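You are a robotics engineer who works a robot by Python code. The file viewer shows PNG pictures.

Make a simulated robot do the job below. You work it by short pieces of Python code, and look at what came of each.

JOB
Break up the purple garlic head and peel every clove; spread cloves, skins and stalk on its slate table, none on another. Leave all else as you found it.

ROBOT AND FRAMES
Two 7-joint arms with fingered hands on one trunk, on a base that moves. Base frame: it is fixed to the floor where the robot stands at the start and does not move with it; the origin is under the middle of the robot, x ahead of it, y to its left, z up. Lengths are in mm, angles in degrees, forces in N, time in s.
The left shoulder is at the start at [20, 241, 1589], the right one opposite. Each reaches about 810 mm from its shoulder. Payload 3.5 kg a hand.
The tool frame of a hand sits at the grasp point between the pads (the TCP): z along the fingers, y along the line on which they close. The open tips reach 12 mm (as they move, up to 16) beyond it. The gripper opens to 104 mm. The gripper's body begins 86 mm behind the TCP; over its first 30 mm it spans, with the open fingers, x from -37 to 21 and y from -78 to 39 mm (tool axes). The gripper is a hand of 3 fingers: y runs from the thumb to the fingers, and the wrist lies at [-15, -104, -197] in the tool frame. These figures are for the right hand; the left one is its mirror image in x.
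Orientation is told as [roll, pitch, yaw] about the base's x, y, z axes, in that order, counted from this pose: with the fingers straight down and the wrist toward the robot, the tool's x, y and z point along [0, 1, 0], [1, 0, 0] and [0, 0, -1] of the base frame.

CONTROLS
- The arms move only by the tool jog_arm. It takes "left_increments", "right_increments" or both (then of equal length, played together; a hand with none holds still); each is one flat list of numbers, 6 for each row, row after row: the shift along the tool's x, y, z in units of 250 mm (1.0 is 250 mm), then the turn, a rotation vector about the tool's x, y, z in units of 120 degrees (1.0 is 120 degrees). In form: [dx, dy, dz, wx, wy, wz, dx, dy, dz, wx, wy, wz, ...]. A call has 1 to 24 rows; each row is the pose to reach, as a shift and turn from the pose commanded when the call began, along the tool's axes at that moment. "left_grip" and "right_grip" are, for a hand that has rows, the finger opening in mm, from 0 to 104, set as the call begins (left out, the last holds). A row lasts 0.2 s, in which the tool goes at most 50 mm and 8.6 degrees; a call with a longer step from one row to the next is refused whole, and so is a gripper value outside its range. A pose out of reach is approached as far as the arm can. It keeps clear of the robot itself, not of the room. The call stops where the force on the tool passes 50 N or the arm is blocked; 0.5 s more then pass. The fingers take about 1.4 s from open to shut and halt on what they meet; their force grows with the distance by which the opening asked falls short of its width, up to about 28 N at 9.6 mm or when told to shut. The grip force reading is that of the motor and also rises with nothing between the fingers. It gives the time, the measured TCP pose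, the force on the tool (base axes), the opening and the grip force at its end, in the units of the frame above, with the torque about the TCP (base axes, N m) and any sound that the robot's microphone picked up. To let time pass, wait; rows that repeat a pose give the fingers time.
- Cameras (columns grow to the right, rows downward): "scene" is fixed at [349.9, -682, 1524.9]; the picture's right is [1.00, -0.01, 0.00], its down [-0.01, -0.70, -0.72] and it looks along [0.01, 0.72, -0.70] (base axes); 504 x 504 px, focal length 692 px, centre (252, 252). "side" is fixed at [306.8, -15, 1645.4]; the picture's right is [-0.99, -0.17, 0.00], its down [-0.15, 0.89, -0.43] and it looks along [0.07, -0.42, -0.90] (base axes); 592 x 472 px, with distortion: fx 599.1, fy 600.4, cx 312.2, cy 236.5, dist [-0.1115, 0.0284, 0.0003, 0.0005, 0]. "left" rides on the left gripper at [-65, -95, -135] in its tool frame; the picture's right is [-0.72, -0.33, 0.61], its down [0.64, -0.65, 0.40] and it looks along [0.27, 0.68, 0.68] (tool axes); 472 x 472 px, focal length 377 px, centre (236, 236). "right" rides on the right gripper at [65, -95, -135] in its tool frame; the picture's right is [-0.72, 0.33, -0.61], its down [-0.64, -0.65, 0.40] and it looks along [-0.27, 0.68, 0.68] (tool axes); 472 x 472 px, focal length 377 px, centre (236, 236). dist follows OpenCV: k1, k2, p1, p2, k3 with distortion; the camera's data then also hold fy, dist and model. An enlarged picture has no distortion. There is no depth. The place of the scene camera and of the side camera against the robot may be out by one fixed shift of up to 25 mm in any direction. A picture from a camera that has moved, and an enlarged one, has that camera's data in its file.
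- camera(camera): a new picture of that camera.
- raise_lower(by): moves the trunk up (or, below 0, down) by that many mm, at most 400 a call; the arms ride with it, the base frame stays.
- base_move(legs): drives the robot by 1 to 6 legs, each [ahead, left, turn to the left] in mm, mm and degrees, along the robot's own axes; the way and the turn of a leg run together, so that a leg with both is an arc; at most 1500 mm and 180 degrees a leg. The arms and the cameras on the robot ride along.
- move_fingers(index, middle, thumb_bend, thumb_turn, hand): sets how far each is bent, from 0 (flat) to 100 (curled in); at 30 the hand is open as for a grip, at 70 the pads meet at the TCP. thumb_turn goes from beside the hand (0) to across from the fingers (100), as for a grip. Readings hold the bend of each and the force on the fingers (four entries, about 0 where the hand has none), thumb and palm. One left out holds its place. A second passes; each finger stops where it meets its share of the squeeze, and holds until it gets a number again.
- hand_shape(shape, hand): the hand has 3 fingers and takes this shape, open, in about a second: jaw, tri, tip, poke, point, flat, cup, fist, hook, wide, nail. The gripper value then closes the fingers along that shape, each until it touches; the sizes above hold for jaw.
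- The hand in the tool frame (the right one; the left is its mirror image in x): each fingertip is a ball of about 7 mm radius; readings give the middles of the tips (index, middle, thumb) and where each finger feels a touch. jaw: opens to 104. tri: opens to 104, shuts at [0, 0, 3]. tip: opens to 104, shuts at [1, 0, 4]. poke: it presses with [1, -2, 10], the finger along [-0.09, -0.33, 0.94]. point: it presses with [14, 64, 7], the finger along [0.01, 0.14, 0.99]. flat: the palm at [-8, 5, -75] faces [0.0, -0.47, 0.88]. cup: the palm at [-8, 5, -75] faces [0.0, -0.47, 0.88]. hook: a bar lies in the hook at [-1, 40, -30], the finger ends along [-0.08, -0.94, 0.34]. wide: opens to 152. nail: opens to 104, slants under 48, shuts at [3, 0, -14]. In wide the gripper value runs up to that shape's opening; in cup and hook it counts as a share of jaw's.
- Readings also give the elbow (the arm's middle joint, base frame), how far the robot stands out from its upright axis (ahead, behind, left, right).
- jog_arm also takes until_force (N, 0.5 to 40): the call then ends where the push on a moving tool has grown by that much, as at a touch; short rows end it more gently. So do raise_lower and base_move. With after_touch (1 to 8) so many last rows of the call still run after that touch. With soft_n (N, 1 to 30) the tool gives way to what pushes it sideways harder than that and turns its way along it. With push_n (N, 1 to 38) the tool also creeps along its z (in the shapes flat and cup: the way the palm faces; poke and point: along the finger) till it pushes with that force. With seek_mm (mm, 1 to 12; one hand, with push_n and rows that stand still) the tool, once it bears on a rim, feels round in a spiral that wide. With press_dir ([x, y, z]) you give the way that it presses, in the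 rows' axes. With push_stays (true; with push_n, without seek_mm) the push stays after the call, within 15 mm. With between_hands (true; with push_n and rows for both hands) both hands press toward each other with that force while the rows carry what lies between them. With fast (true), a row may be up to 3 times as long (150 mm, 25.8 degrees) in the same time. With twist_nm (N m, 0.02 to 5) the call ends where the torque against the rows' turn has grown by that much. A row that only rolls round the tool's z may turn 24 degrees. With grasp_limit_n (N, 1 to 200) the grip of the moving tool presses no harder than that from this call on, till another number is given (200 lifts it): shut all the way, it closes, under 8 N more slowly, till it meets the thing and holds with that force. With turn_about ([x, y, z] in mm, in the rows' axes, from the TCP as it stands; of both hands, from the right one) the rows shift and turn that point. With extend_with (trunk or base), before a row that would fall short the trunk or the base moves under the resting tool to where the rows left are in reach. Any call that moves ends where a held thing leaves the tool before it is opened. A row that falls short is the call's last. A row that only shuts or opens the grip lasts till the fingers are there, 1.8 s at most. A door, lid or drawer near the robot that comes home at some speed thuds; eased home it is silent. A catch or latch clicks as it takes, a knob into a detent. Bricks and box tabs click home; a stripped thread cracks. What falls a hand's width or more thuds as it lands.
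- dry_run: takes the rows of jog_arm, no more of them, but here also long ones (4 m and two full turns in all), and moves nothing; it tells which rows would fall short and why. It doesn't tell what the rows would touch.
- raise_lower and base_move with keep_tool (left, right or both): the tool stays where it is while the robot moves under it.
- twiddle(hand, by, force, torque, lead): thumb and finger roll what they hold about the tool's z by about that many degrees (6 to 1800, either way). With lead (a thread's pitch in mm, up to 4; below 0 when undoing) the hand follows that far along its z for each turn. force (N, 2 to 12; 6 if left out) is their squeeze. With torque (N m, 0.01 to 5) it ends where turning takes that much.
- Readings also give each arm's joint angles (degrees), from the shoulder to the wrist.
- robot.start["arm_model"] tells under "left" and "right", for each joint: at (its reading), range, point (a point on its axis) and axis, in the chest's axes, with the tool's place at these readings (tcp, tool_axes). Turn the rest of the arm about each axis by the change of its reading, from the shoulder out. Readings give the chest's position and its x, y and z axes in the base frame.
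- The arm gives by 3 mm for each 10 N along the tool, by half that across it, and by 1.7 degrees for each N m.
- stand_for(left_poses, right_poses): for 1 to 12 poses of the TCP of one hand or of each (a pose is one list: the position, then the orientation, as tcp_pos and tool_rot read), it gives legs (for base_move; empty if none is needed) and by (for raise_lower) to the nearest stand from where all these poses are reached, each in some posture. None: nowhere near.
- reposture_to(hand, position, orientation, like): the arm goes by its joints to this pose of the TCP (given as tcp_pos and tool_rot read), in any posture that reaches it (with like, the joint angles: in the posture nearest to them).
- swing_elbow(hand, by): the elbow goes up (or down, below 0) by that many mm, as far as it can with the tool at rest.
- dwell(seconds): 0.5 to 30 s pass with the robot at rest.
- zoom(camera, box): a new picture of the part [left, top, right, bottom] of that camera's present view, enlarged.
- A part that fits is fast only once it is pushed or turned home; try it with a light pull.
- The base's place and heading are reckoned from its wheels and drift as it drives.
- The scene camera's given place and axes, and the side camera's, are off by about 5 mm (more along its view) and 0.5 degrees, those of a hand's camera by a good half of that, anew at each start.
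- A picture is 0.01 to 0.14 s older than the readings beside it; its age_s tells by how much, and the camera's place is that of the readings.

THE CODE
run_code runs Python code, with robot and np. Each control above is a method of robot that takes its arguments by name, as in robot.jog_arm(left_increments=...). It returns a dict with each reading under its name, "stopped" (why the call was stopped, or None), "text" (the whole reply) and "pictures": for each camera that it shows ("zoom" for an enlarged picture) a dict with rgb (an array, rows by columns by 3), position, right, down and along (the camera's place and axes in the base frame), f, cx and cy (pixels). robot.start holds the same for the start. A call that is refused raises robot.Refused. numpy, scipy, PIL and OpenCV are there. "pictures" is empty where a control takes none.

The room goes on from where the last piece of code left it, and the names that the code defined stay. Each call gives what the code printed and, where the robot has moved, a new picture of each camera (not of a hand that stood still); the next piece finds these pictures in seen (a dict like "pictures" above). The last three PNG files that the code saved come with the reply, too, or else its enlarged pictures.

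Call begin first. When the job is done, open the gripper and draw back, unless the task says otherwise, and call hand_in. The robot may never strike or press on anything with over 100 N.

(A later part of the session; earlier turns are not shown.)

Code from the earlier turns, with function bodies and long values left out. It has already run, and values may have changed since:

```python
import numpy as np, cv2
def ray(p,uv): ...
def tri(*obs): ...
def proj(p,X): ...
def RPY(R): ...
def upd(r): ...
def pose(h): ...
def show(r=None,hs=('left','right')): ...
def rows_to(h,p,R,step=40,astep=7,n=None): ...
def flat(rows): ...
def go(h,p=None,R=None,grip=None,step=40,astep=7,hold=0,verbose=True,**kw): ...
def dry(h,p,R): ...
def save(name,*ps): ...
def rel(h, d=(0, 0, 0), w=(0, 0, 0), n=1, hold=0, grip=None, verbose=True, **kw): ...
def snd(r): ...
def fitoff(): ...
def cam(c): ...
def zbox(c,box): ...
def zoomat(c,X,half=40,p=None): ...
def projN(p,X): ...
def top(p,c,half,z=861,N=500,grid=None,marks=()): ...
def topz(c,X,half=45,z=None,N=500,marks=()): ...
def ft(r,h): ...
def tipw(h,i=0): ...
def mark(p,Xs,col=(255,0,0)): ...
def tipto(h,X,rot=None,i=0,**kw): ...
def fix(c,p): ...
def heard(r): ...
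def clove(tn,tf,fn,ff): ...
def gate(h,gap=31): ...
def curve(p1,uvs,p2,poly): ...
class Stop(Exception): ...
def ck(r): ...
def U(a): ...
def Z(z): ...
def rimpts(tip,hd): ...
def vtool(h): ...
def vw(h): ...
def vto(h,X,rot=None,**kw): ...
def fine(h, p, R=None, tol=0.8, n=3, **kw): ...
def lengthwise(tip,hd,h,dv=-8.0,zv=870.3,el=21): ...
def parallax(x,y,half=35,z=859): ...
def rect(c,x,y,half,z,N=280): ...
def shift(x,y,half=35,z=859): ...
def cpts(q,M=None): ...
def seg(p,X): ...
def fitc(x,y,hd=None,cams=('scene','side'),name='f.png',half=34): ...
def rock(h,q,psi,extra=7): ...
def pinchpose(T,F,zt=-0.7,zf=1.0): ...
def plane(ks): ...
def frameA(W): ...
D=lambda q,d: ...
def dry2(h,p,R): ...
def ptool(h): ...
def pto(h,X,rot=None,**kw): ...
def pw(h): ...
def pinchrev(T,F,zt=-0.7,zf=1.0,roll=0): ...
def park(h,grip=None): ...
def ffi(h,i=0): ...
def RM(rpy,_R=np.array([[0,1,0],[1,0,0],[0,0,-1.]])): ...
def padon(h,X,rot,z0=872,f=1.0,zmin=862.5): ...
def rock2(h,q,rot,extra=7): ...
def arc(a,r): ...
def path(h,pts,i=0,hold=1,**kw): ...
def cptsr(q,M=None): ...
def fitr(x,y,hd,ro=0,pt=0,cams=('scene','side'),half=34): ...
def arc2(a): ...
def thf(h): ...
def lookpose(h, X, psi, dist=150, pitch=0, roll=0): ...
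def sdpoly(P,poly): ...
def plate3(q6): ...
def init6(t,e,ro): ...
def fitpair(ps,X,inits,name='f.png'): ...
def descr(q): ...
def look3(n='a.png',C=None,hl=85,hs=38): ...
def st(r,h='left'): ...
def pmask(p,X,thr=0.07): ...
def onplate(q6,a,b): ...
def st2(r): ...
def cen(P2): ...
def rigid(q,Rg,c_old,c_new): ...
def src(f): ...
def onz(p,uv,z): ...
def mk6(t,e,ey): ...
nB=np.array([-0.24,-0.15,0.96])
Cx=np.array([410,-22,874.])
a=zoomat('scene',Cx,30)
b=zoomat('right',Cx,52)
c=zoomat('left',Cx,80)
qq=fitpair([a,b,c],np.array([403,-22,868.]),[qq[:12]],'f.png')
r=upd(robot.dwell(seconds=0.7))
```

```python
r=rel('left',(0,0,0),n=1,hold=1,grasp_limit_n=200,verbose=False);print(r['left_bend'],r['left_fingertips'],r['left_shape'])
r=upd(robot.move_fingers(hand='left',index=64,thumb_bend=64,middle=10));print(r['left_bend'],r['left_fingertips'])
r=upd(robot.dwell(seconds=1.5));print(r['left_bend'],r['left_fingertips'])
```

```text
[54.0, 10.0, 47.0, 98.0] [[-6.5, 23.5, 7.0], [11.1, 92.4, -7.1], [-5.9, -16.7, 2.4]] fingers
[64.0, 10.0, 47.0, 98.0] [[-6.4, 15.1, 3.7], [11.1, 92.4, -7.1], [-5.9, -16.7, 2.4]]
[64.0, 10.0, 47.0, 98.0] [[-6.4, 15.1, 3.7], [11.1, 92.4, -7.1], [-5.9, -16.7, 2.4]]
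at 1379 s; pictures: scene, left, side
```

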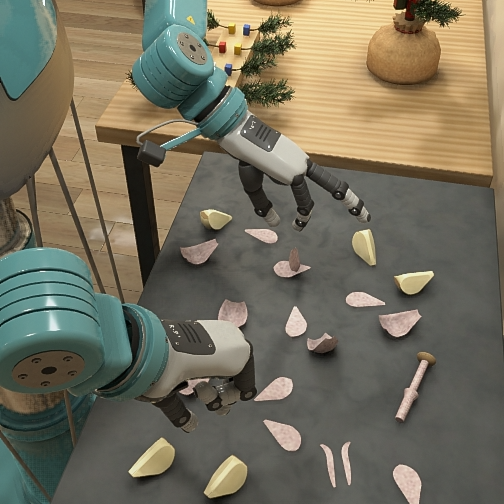

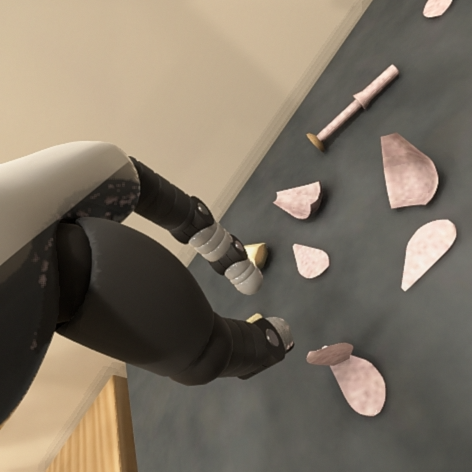

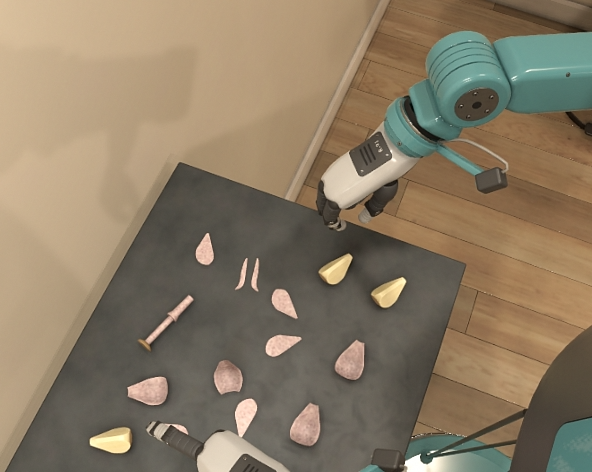

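```python
Jc=np.array([412.5,-22.3,869.5]);nB=np.array([-0.27,-0.14,0.953])
rotP=[8,-12,-22]
r=pto('left',Jc+nB*62,rotP,step=8,astep=3,hold=2,verbose=False);st(r)
r=pto('left',Jc+nB*40,rotP,step=3,hold=1,until_force=3,verbose=False);st(r)
r=pto('left',Jc+nB*12,rotP,step=3,hold=2,until_force=3,verbose=False);st(r)
r=pto('left',Jc+nB*12,rotP,step=3,hold=2,verbose=False);st(r)
r=upd(robot.move_fingers(hand='left',index=68,thumb_bend=68));print(r['left_bend'],r['left_fingertips'],r.get('left_touch'))
a=zoomat('scene',Cx,30);b=zoomat('right',Cx,40);c=zoomat('left',Cx,80)
save('a.png',a,b,c)
```

```text
[396.3 -32.3 928.1] F [0.4, 0.1, 0.5] ff 0.1 0.1 open 17.2 None 
[400.4 -26.6 906.7] F [-0.2, 0.0, 0.1] ff 0.0 0.0 open 17.2 None 
[411.  -25.3 882. ] F [-0.4, 0.6, 0.1] ff 0.0 0.1 open 17.2 None 
[409.5 -24.  879.8] F [0.0, -0.3, 1.0] ff 0.0 0.1 open 17.2 None 
[68.0, 10.0, 69.0, 98.0] [[-5.6, 9.6, 4.4], [11.1, 92.4, -7.1], [-6.1, -10.6, 4.0]] None
at 1387 s; pictures: scene, left, side, a.png
```

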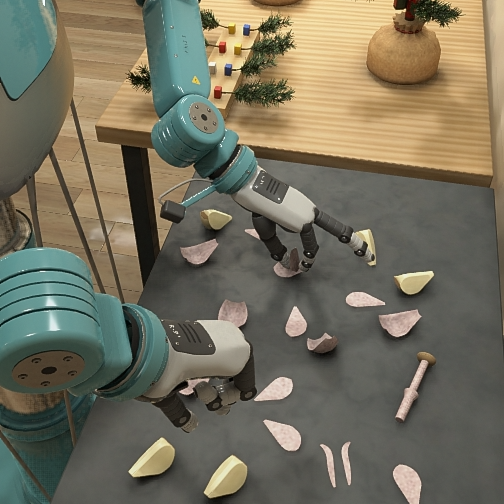

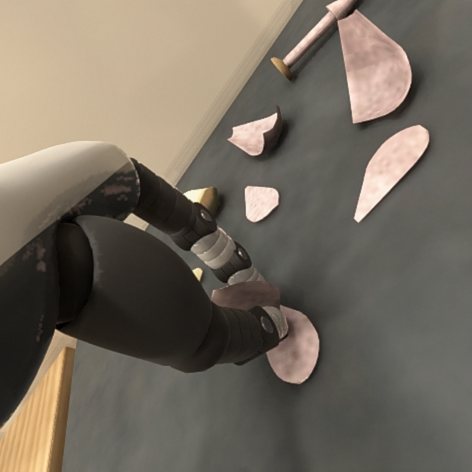

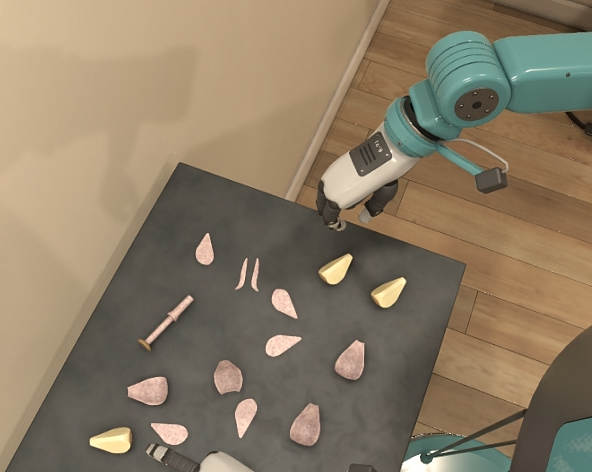

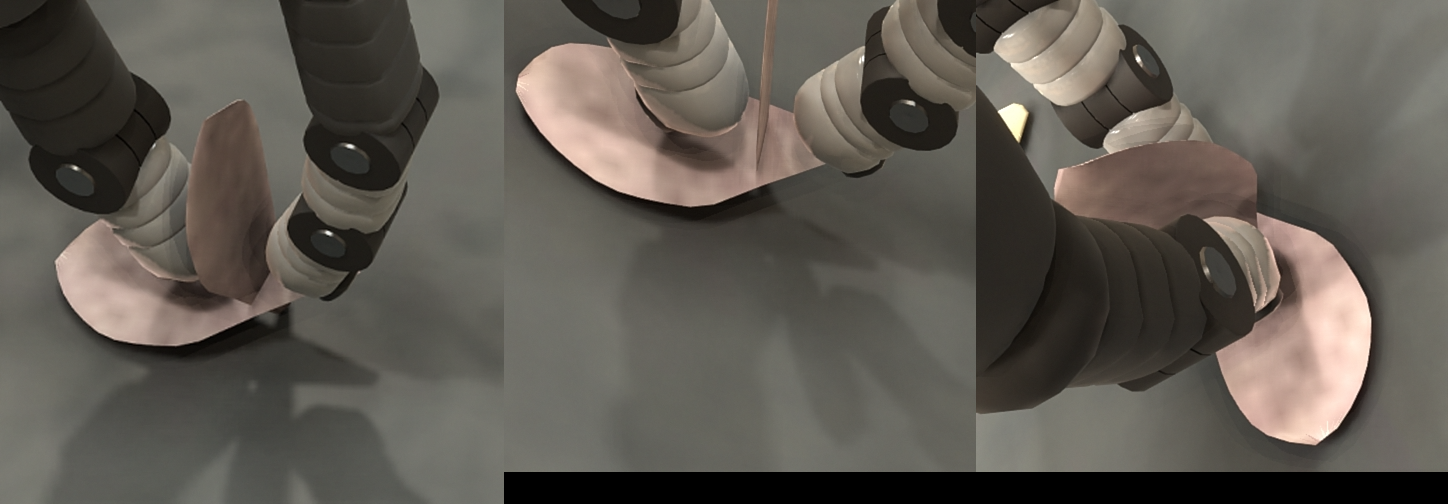

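```python
r=upd(robot.move_fingers(hand='left',index=70));print(r['left_bend'],r['left_fingertips'],r.get('left_touch'))
dP=np.array([0.15,0.08,-1.]);dP/=np.linalg.norm(dP)
def stf(r,h='left'): print(np.round(pw(h),1),'F',r[h+'_wrist_force'],'ff',r[h+'_finger forces'][0],r[h+'_finger forces'][4],'tips',r[h+'_fingertips'][0],r[h+'_fingertips'][2],'touch',r.get(h+'_touch'),heard(r),(r['stopped'] or '')[:40])
r=rel('left',dP*8,n=14,until_force=3,verbose=False);stf(r)
r=rel('left',dP*5,n=10,until_force=7,verbose=False);stf(r)
a=zoomat('scene',Cx,30);b=zoomat('right',Cx,40);c=zoomat('left',Cx,80)
save('a.png',a,b,c)
```

```text
[70.0, 10.0, 69.0, 98.0] [[-5.8, 6.0, 3.7], [11.1, 92.4, -7.1], [-6.7, -11.5, 3.0]] None
[409.  -21.7 875.9] F [0.7, 0.0, 0.3] ff 0.0 0.3 tips [-5.8, 6.0, 3.7] [-3.4, -9.4, 2.5] touch None None stopped in row 14 (left hand): the force
[409.6 -20.5 870.3] F [-1.0, 0.3, 3.1] ff 0.0 2.2 tips [-5.8, 6.0, 3.7] [-1.9, -13.4, 0.9] touch [None, None, [-5.8, -15.8, 10.8]] None
at 1394 s; pictures: scene, left, side, a.png
```

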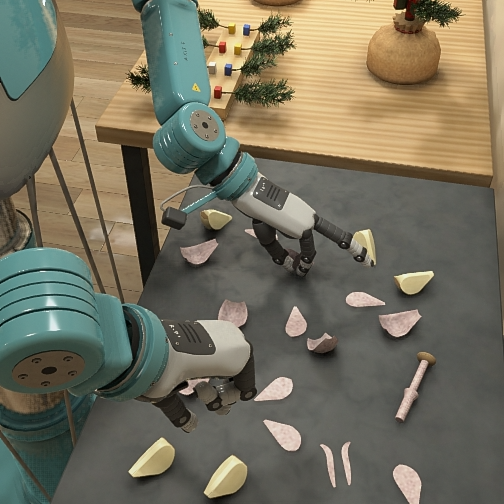

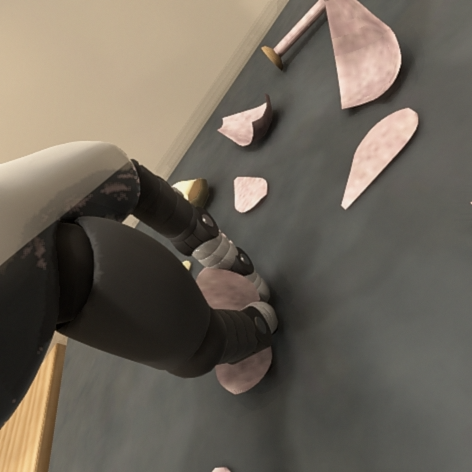

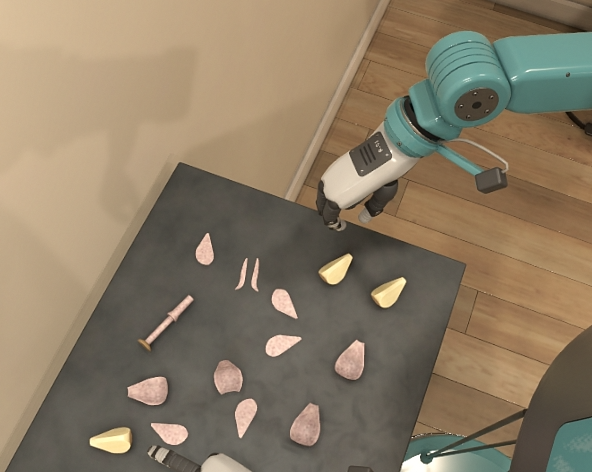

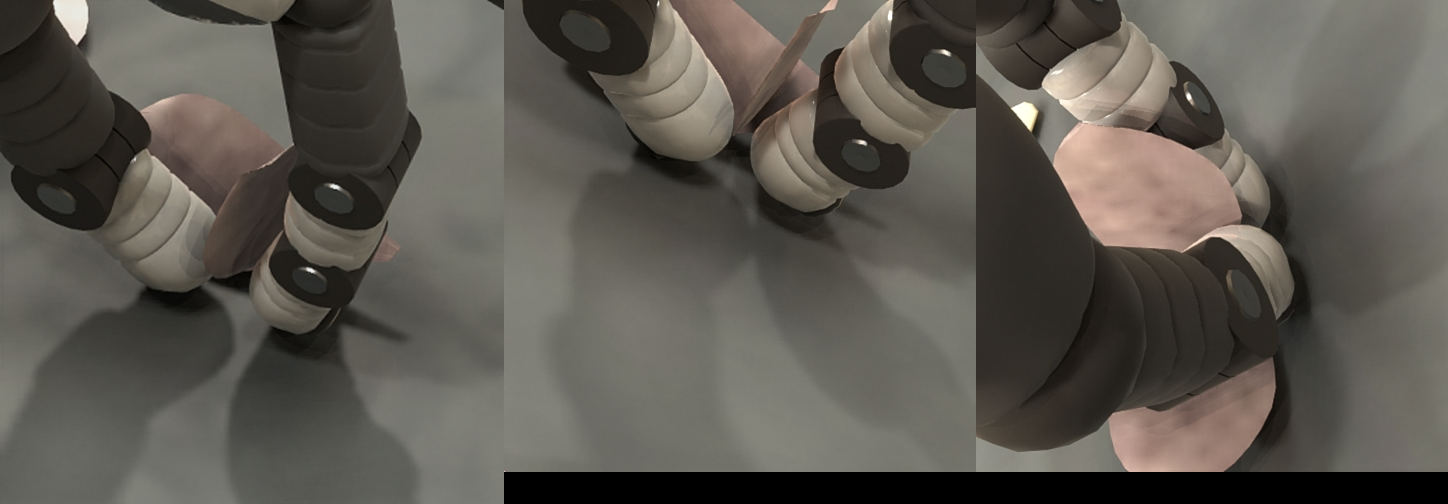

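```python
r=rel('left',(0,0,2),n=1,hold=1,verbose=False)
r=upd(robot.move_fingers(hand='left',index=62,thumb_bend=62))
r=rel('left',(-4,-12,14),n=4,verbose=False);stf(r)
r=rel('left',(0,0,50),n=5,hold=1,verbose=False);stf(r)
Cx=np.array([405,-5,872.])
a=zoomat('scene',Cx,36);b=zoomat('right',Cx,55);c=zoomat('left',Cx,90)
save('a.png',a,b,c)
```

```text
[403.1 -32.4 887.1] F [0.7, 0.1, 0.3] ff 0.1 0.0 tips [-6.2, 17.8, 3.1] [-4.3, -24.7, 2.8] touch None None 
[403.2 -33.2 936.2] F [0.1, -0.2, 0.2] ff 0.0 0.1 tips [-6.2, 17.8, 3.1] [-4.3, -24.7, 2.8] touch None None
at 1400 s; pictures: scene, left, side, a.png
```

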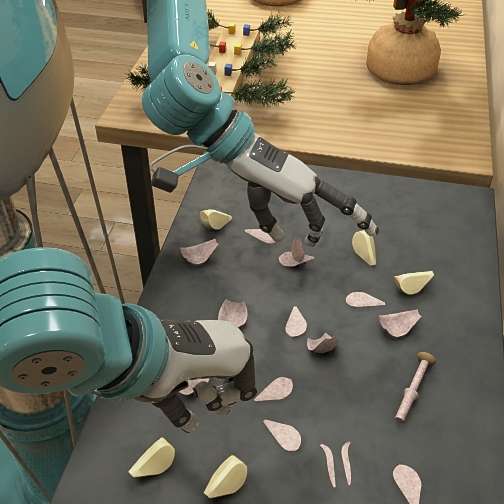

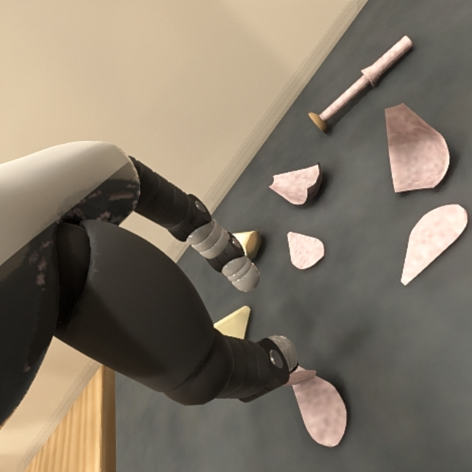

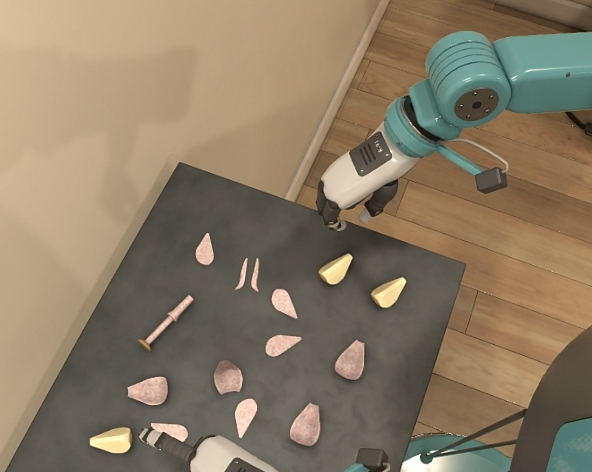

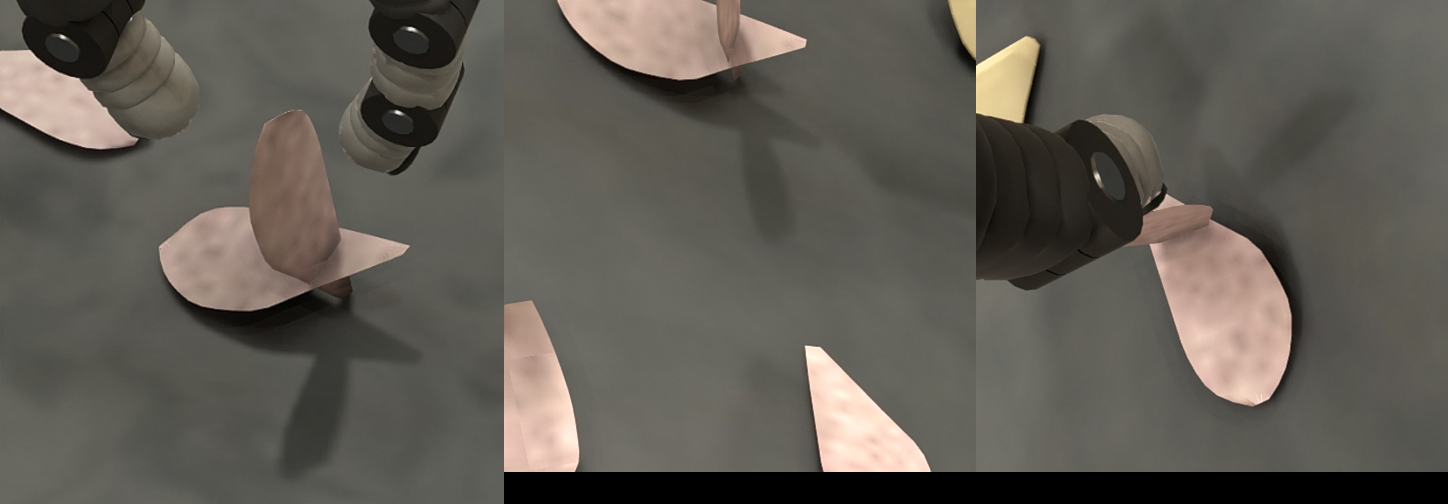

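```python
r=pto('left',[405,20,965],[0,-12,-22],step=15,hold=2,verbose=False)
Cx=np.array([408,0,875.])
a=zoomat('scene',Cx,30);b=zoomat('right',Cx+[0,5,0],55);c=zoomat('left',Cx,70)
q0=qq[:12].copy();q0[[0,6]]+=4;q0[[1,7]]+=22
qq=fitpair([a,b,c],np.array([402,2,868.]),[q0],'f.png')
```

```text
rms 1.85 offs [4.3 2.7 0.6 1.9]
P tip [423.   -2.5 860.2] ex [-0.35, -0.07, 0.93] ey [0.5, 0.83, 0.25] n [-0.79, 0.55, -0.26] zmin 860.2 zmax 907.5 cross at 11.5 [418.9  -3.2 870.9] seam in plate [-0.14, 0.99, -0.0]
Q tip [433.6  -5.7 875.5] ex [-0.92, 0.25, -0.29] ey [0.26, 0.97, 0.03] n [0.29, -0.05, -0.96] zmin 860.7 zmax 875.5 cross at 15.0 [419.8  -1.9 871.1] seam in plate [-0.32, 0.95, -0.0]
seam dir [0.54, 0.83, 0.12] angle 89.60647361025708
at 1401 s; pictures: scene, left, side, f.png
```

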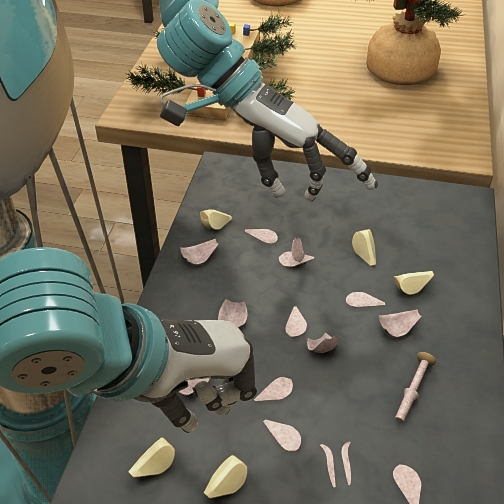

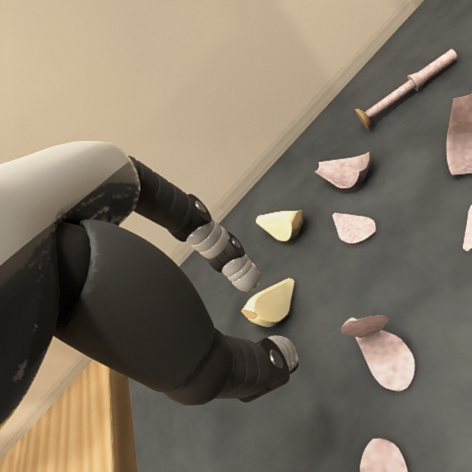

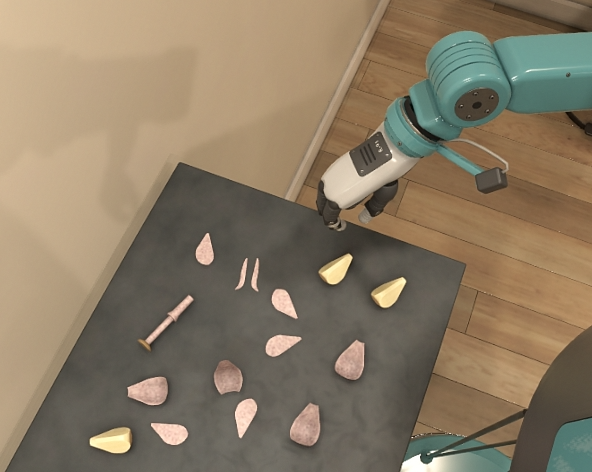

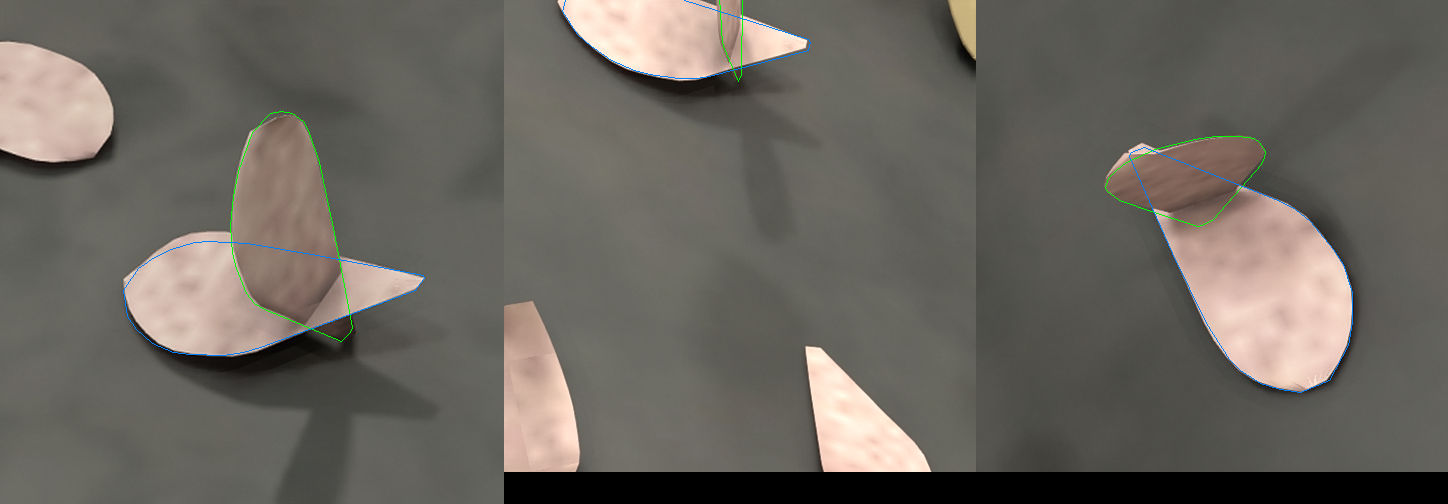

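```python
r=go('right',[315,-280,1005],[0,0,28],verbose=False,hold=2)
a=zoomat('scene',Cx,30);b=zoomat('right',Cx,55);c=zoomat('left',Cx,70)
qq=fitpair([a,b,c],np.array([402,2,868.]),[qq[:12]],'f.png')
r=upd(robot.dwell(seconds=10))
a=zoomat('scene',Cx,30);b=zoomat('right',Cx,55);c=zoomat('left',Cx,70)
qq=fitpair([a,b,c],np.array([402,2,868.]),[qq[:12]],'g.png')
```

```text
rms 0.43 offs [ 0.7 -0.9  0.7  1.4]
P tip [423.5  -2.6 859.8] ex [-0.36, -0.05, 0.93] ey [0.5, 0.83, 0.24] n [-0.78, 0.56, -0.28] zmin 859.8 zmax 906.9 cross at 12.3 [419.   -3.2 871.3] seam in plate [-0.01, 1.0, 0.0]
Q tip [432.8  -6.2 876. ] ex [-0.91, 0.29, -0.3] ey [0.26, 0.96, 0.15] n [0.33, 0.06, -0.94] zmin 860.4 zmax 876.0 cross at 14.4 [419.7  -2.  871.6] seam in plate [-0.29, 0.96, 0.0]
seam dir [0.51, 0.83, 0.23] angle 88.01901612280894
rms 0.38 offs [ 0.8 -0.7  0.6  1.7]
P tip [423.4  -2.9 860.1] ex [-0.37, -0.05, 0.93] ey [0.5, 0.83, 0.24] n [-0.78, 0.56, -0.28] zmin 860.1 zmax 907.1 cross at 12.2 [419.   -3.4 871.5] seam in plate [-0.01, 1.0, 0.0]
Q tip [432.8  -6.4 876.2] ex [-0.91, 0.29, -0.3] ey [0.26, 0.96, 0.15] n [0.33, 0.06, -0.94] zmin 860.6 zmax 876.2 cross at 14.4 [419.7  -2.2 871.8] seam in plate [-0.29, 0.96, 0.0]
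seam dir [0.51, 0.83, 0.23] angle 87.96530516584339
at 1412 s; pictures: scene, right, side, f.png, g.png
```

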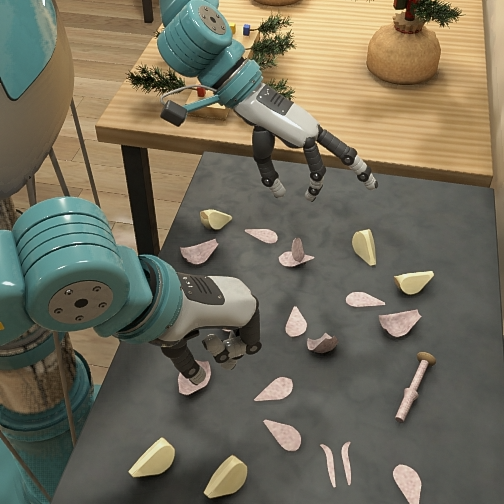

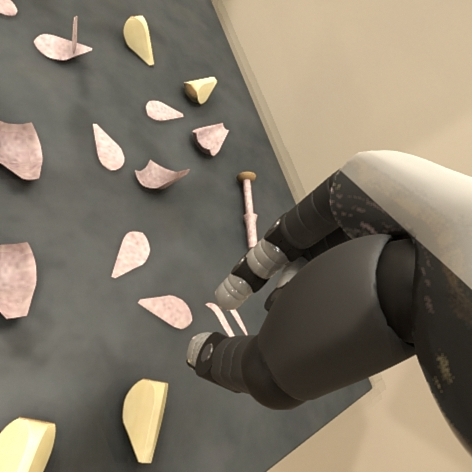

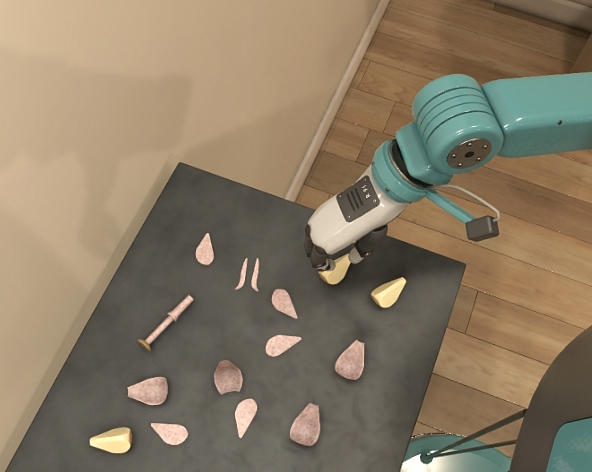

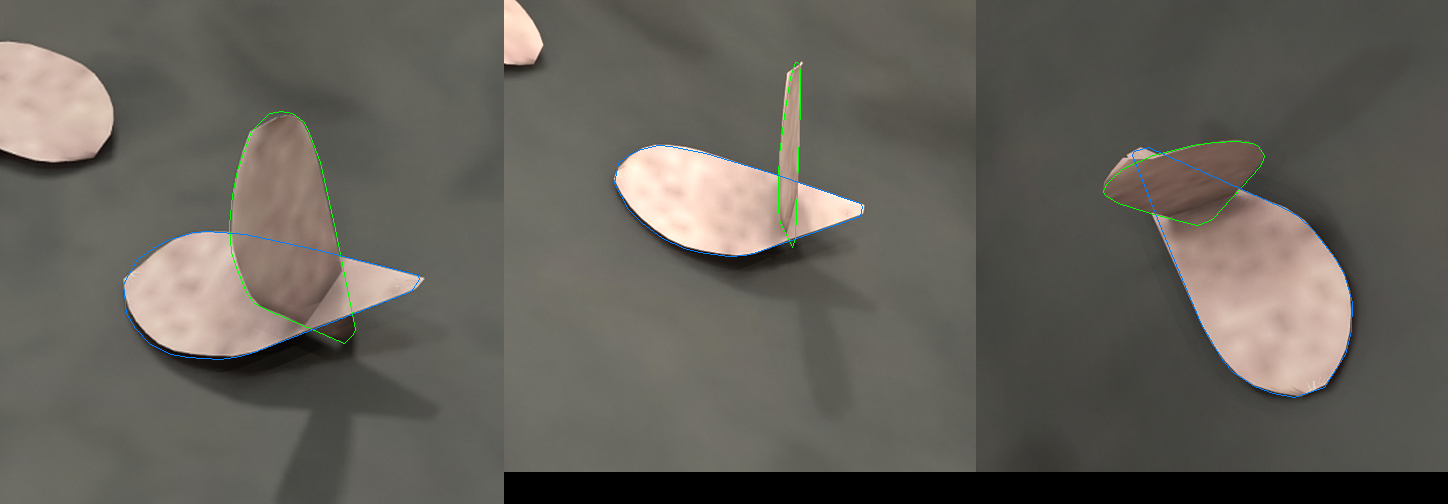

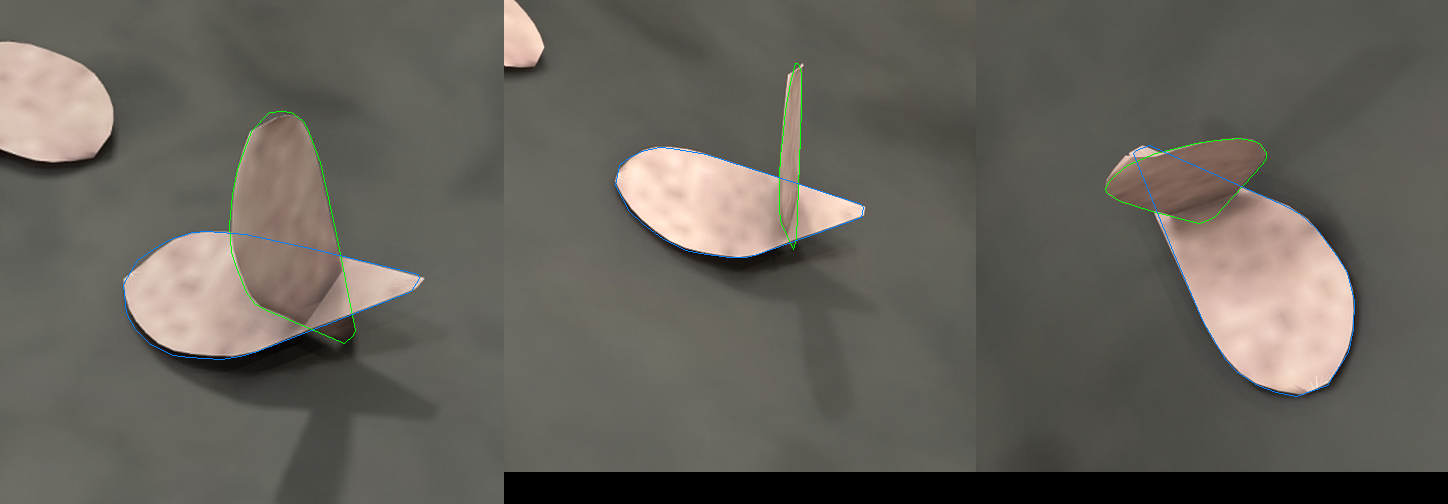

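```python
qA=qq[:6].copy();qB=qq[6:12].copy()
RA=plate3(qA)[1];RB=plate3(qB)[1]
nA=-RA[:,2]
def Rleft(al):
    z=-(RA[:,0]*np.cos(np.radians(al))+RA[:,1]*np.sin(np.radians(al)));y=nA
    return np.stack([np.cross(y,z),y,z],1)
print(RM([0,0,0]))
PA=onplate(qA,43,5);print(PA,nA)
for al in(35,45,55,65):
    R_=Rleft(al);print(al,'wrist',PA+R_@[15,-104,-197],'cam',PA+R_@[-65,-95,-135],end=' ');dry2('left',PA,R_)
r=upd(robot.hand_shape(shape='point',hand='right'));print(r['right_fingertips'],r['right_bend'])
a=zoomat('scene',pose('right')[0]+[0,0,40],90)
r=upd(robot.hand_shape(shape='poke',hand='right'));print(r['right_fingertips'],r['right_bend'])
b=zoomat('scene',pose('right')[0]+[0,0,40],90)
save('a.png',a,b)
```

```text
[[ 0.  1.  0.]
 [ 1.  0.  0.]
 [ 0.  0. -1.]]
[410.3  -0.7 901.3] [ 0.8 -0.6  0.3]
35 wrist [ 336.2  154.1 1044.2] cam [ 294.1   65.4 1018. ] left [410.  -1. 901.]  every row is in reach
45 wrist [ 357.4  175.6 1027.7] cam [ 309.2   86.7 1018. ] left [410.  -1. 901.]  every row is in reach
55 wrist [ 377.8  193.6 1006.4] cam [ 325.1  107.  1013.7] left [410.  -1. 901.]  every row is in reach
65 wrist [396.6 207.4 981.1] cam [ 341.4  125.5 1005.2] left [410.  -1. 901.]  every row is in reach
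[[14.3, 66.0, -2.1], [-9.0, -7.5, -52.4], [18.1, 32.2, -27.9]] [26.0, 96.0, 100.0, 66.0]
[[-0.4, 13.4, 6.4], [-9.0, -2.8, -41.0], [34.8, 39.3, -29.2]] [60.0, 90.0, 0.0, 9.0]
at 1415 s; pictures: scene, right, side, a.png
```

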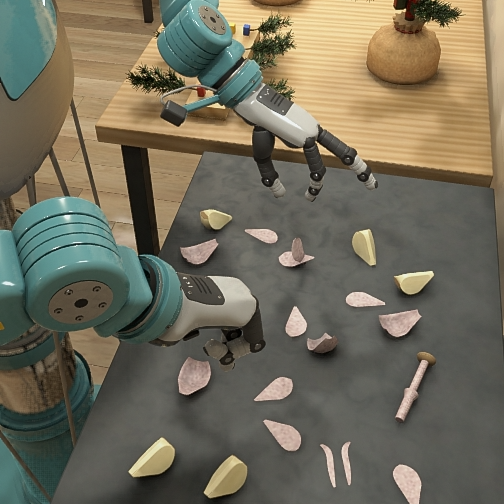

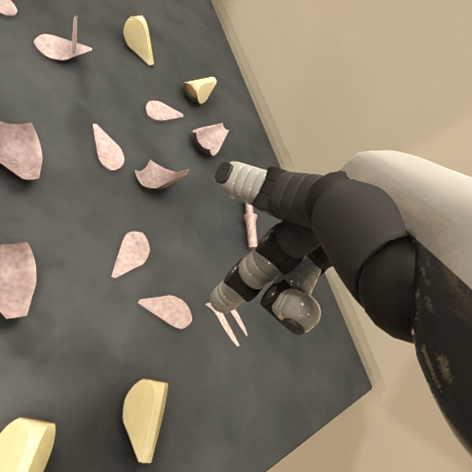

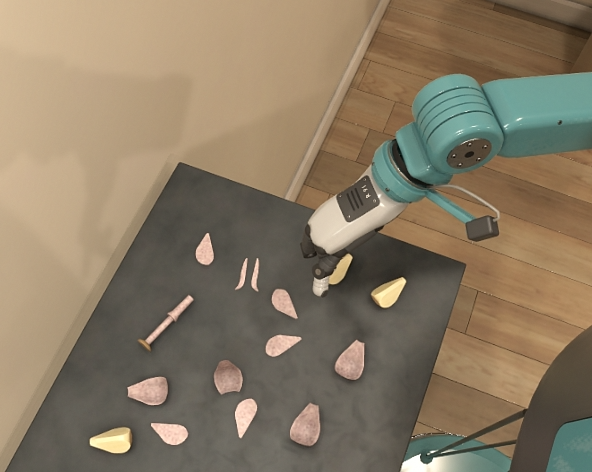

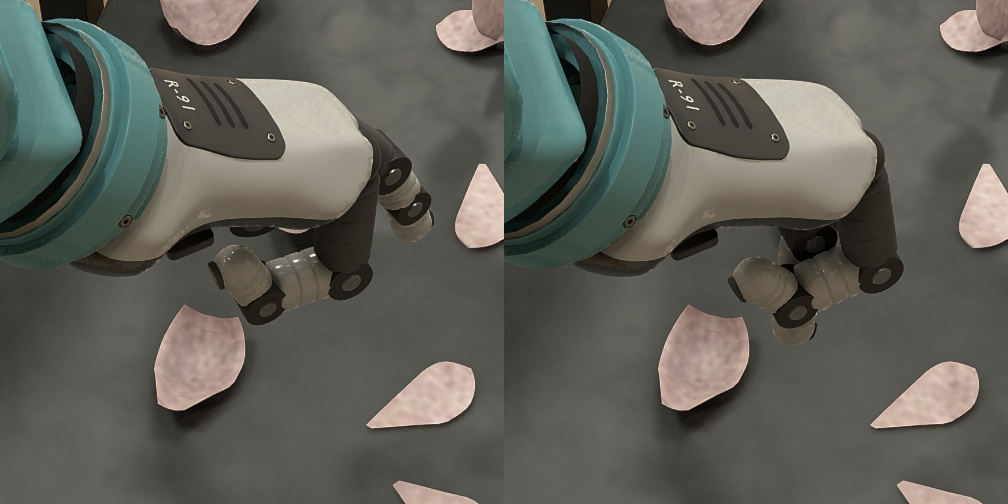

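```python
r=rel('right',(0,0,0),n=1,hold=4,grasp_limit_n=200,verbose=False)
r=upd(robot.dwell(seconds=1));print(r['right_shape'],r['right_fingertips'],r['right_bend'])
a=cam('right');a2=zoomat('scene',pose('right')[0]+[0,0,30],70)
r=upd(robot.hand_shape(shape='point',hand='right'));r=upd(robot.dwell(seconds=1.5));print(r['right_fingertips'],r['right_bend'])
b=cam('right');b2=zoomat('scene',pose('right')[0]+[20,10,30],70)
save('a.png',a,a2);save('b.png',b,b2)
```

```text
poke [[-0.4, 15.1, 5.7], [-8.7, -2.5, -46.9], [36.4, 39.3, -30.0]] [59.0, 93.0, 0.0, 8.0]
[[13.4, 63.9, -0.1], [-10.3, -7.1, -57.9], [17.7, 31.1, -26.9]] [29.0, 100.0, 99.0, 88.0]
at 1421 s; pictures: scene, right, side, a.png, b.png
```

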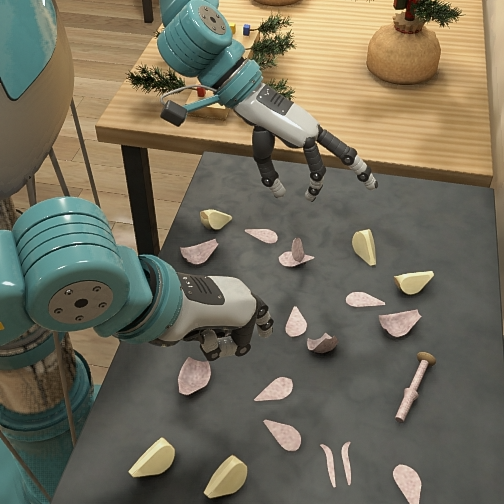

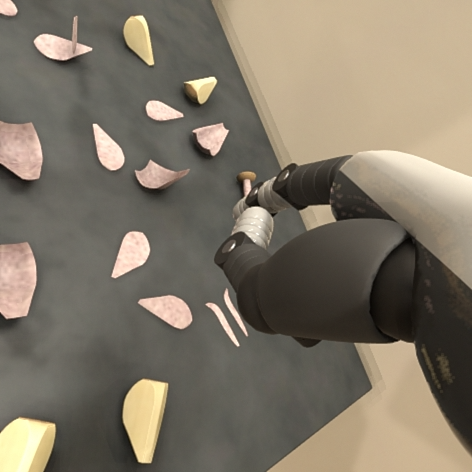

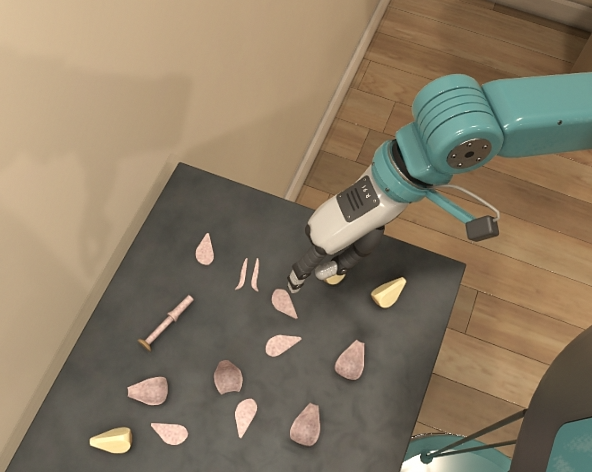

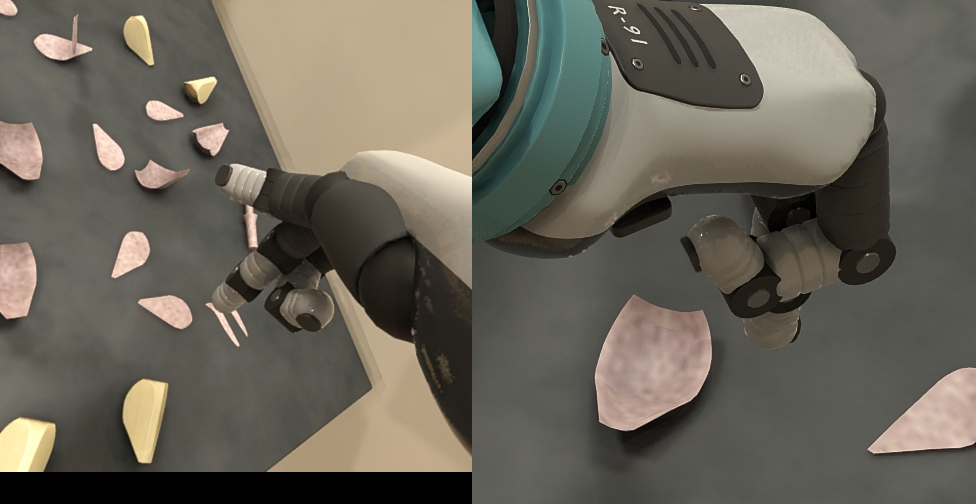

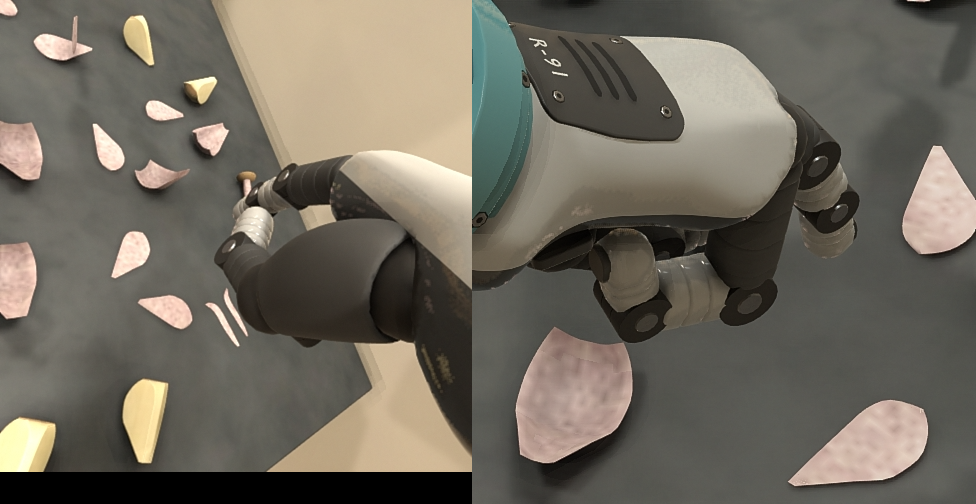

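```python
r=rel('left',(0,0,15),n=2,verbose=False)
r=upd(robot.hand_shape(shape='tip',hand='left'))
r=rel('left',(0,0,0),n=1,hold=8,grip=18,verbose=False);print(r['left_fingertips'])
RL=Rleft(42)
PA=onplate(qA,41.5,4)+[0,0,-0.5]
r=pto('left',PA-RL[:,2]*45,RL,step=15,astep=6,hold=2,verbose=False);st(r)
r=pto('left',PA-RL[:,2]*18,RL,step=4,hold=2,verbose=False);st(r)
a=zoomat('scene',Cx+[0,0,10],36);b=zoomat('right',Cx+[0,0,10],55);c=zoomat('left',PA,80)
save('a.png',mark(a,[PA]),mark(b,[PA]),mark(c,[PA]))
```

```text
[[0.0, 16.3, 3.8], [8.8, -3.9, -46.7], [0.6, -17.0, 3.2]]
[414.7  21.6 937.4] F [-1.1, -0.2, 0.0] ff 0.0 0.0 open 19.0 None 
[412.3   8.7 913.7] F [0.3, 0.0, 0.7] ff 0.0 0.0 open 19.0 None
at 1430 s; pictures: scene, left, side, a.png
```

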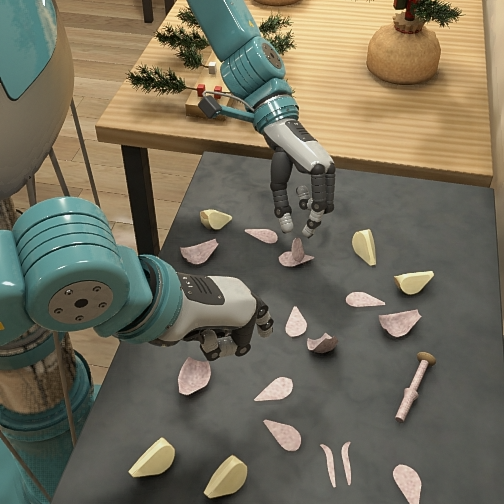

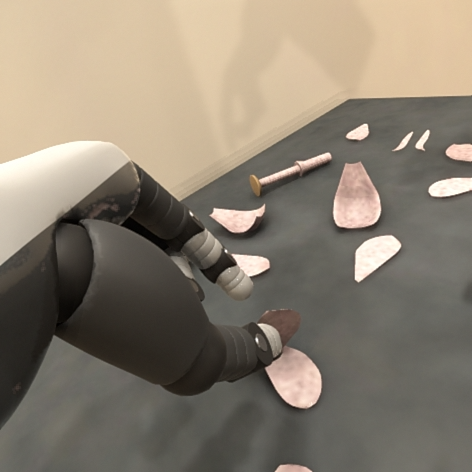

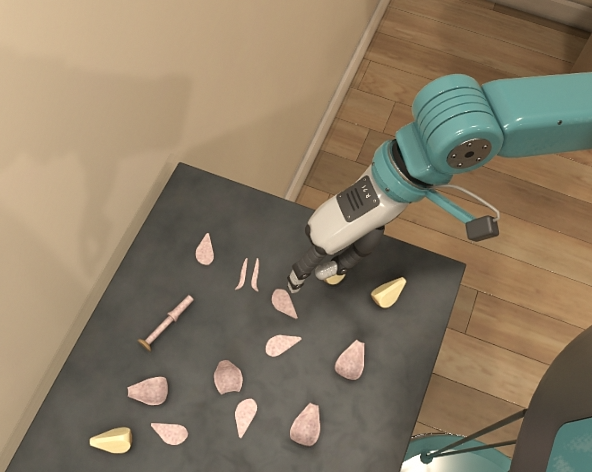

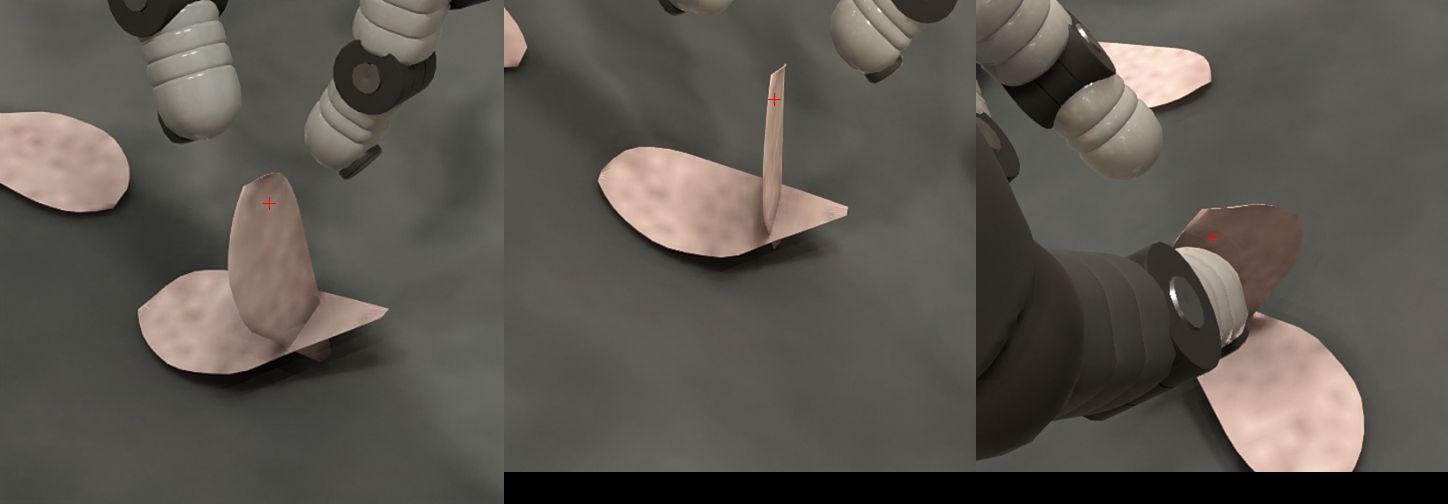

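```python
r=pto('left',PA,RL,step=3,hold=2,until_force=3,verbose=False);st(r)
r=rel('left',(0,0,0),n=1,hold=10,grip=0,grasp_limit_n=3,verbose=False);st(r)
a=zoomat('scene',Cx+[0,0,10],36);b=zoomat('right',Cx+[0,0,10],55);c=zoomat('left',PA+[0,0,-15],110)
save('a.png',a,b,c)
```

```text
[410.2  -2.4 899. ] F [0.2, 0.4, 0.1] ff 0.0 0.1 open 19.0 None 
[407.9  -2.6 899. ] F [0.5, 0.4, 0.7] ff 4.3 4.2 open 0.0 None
at 1435 s; pictures: scene, left, side, a.png
```

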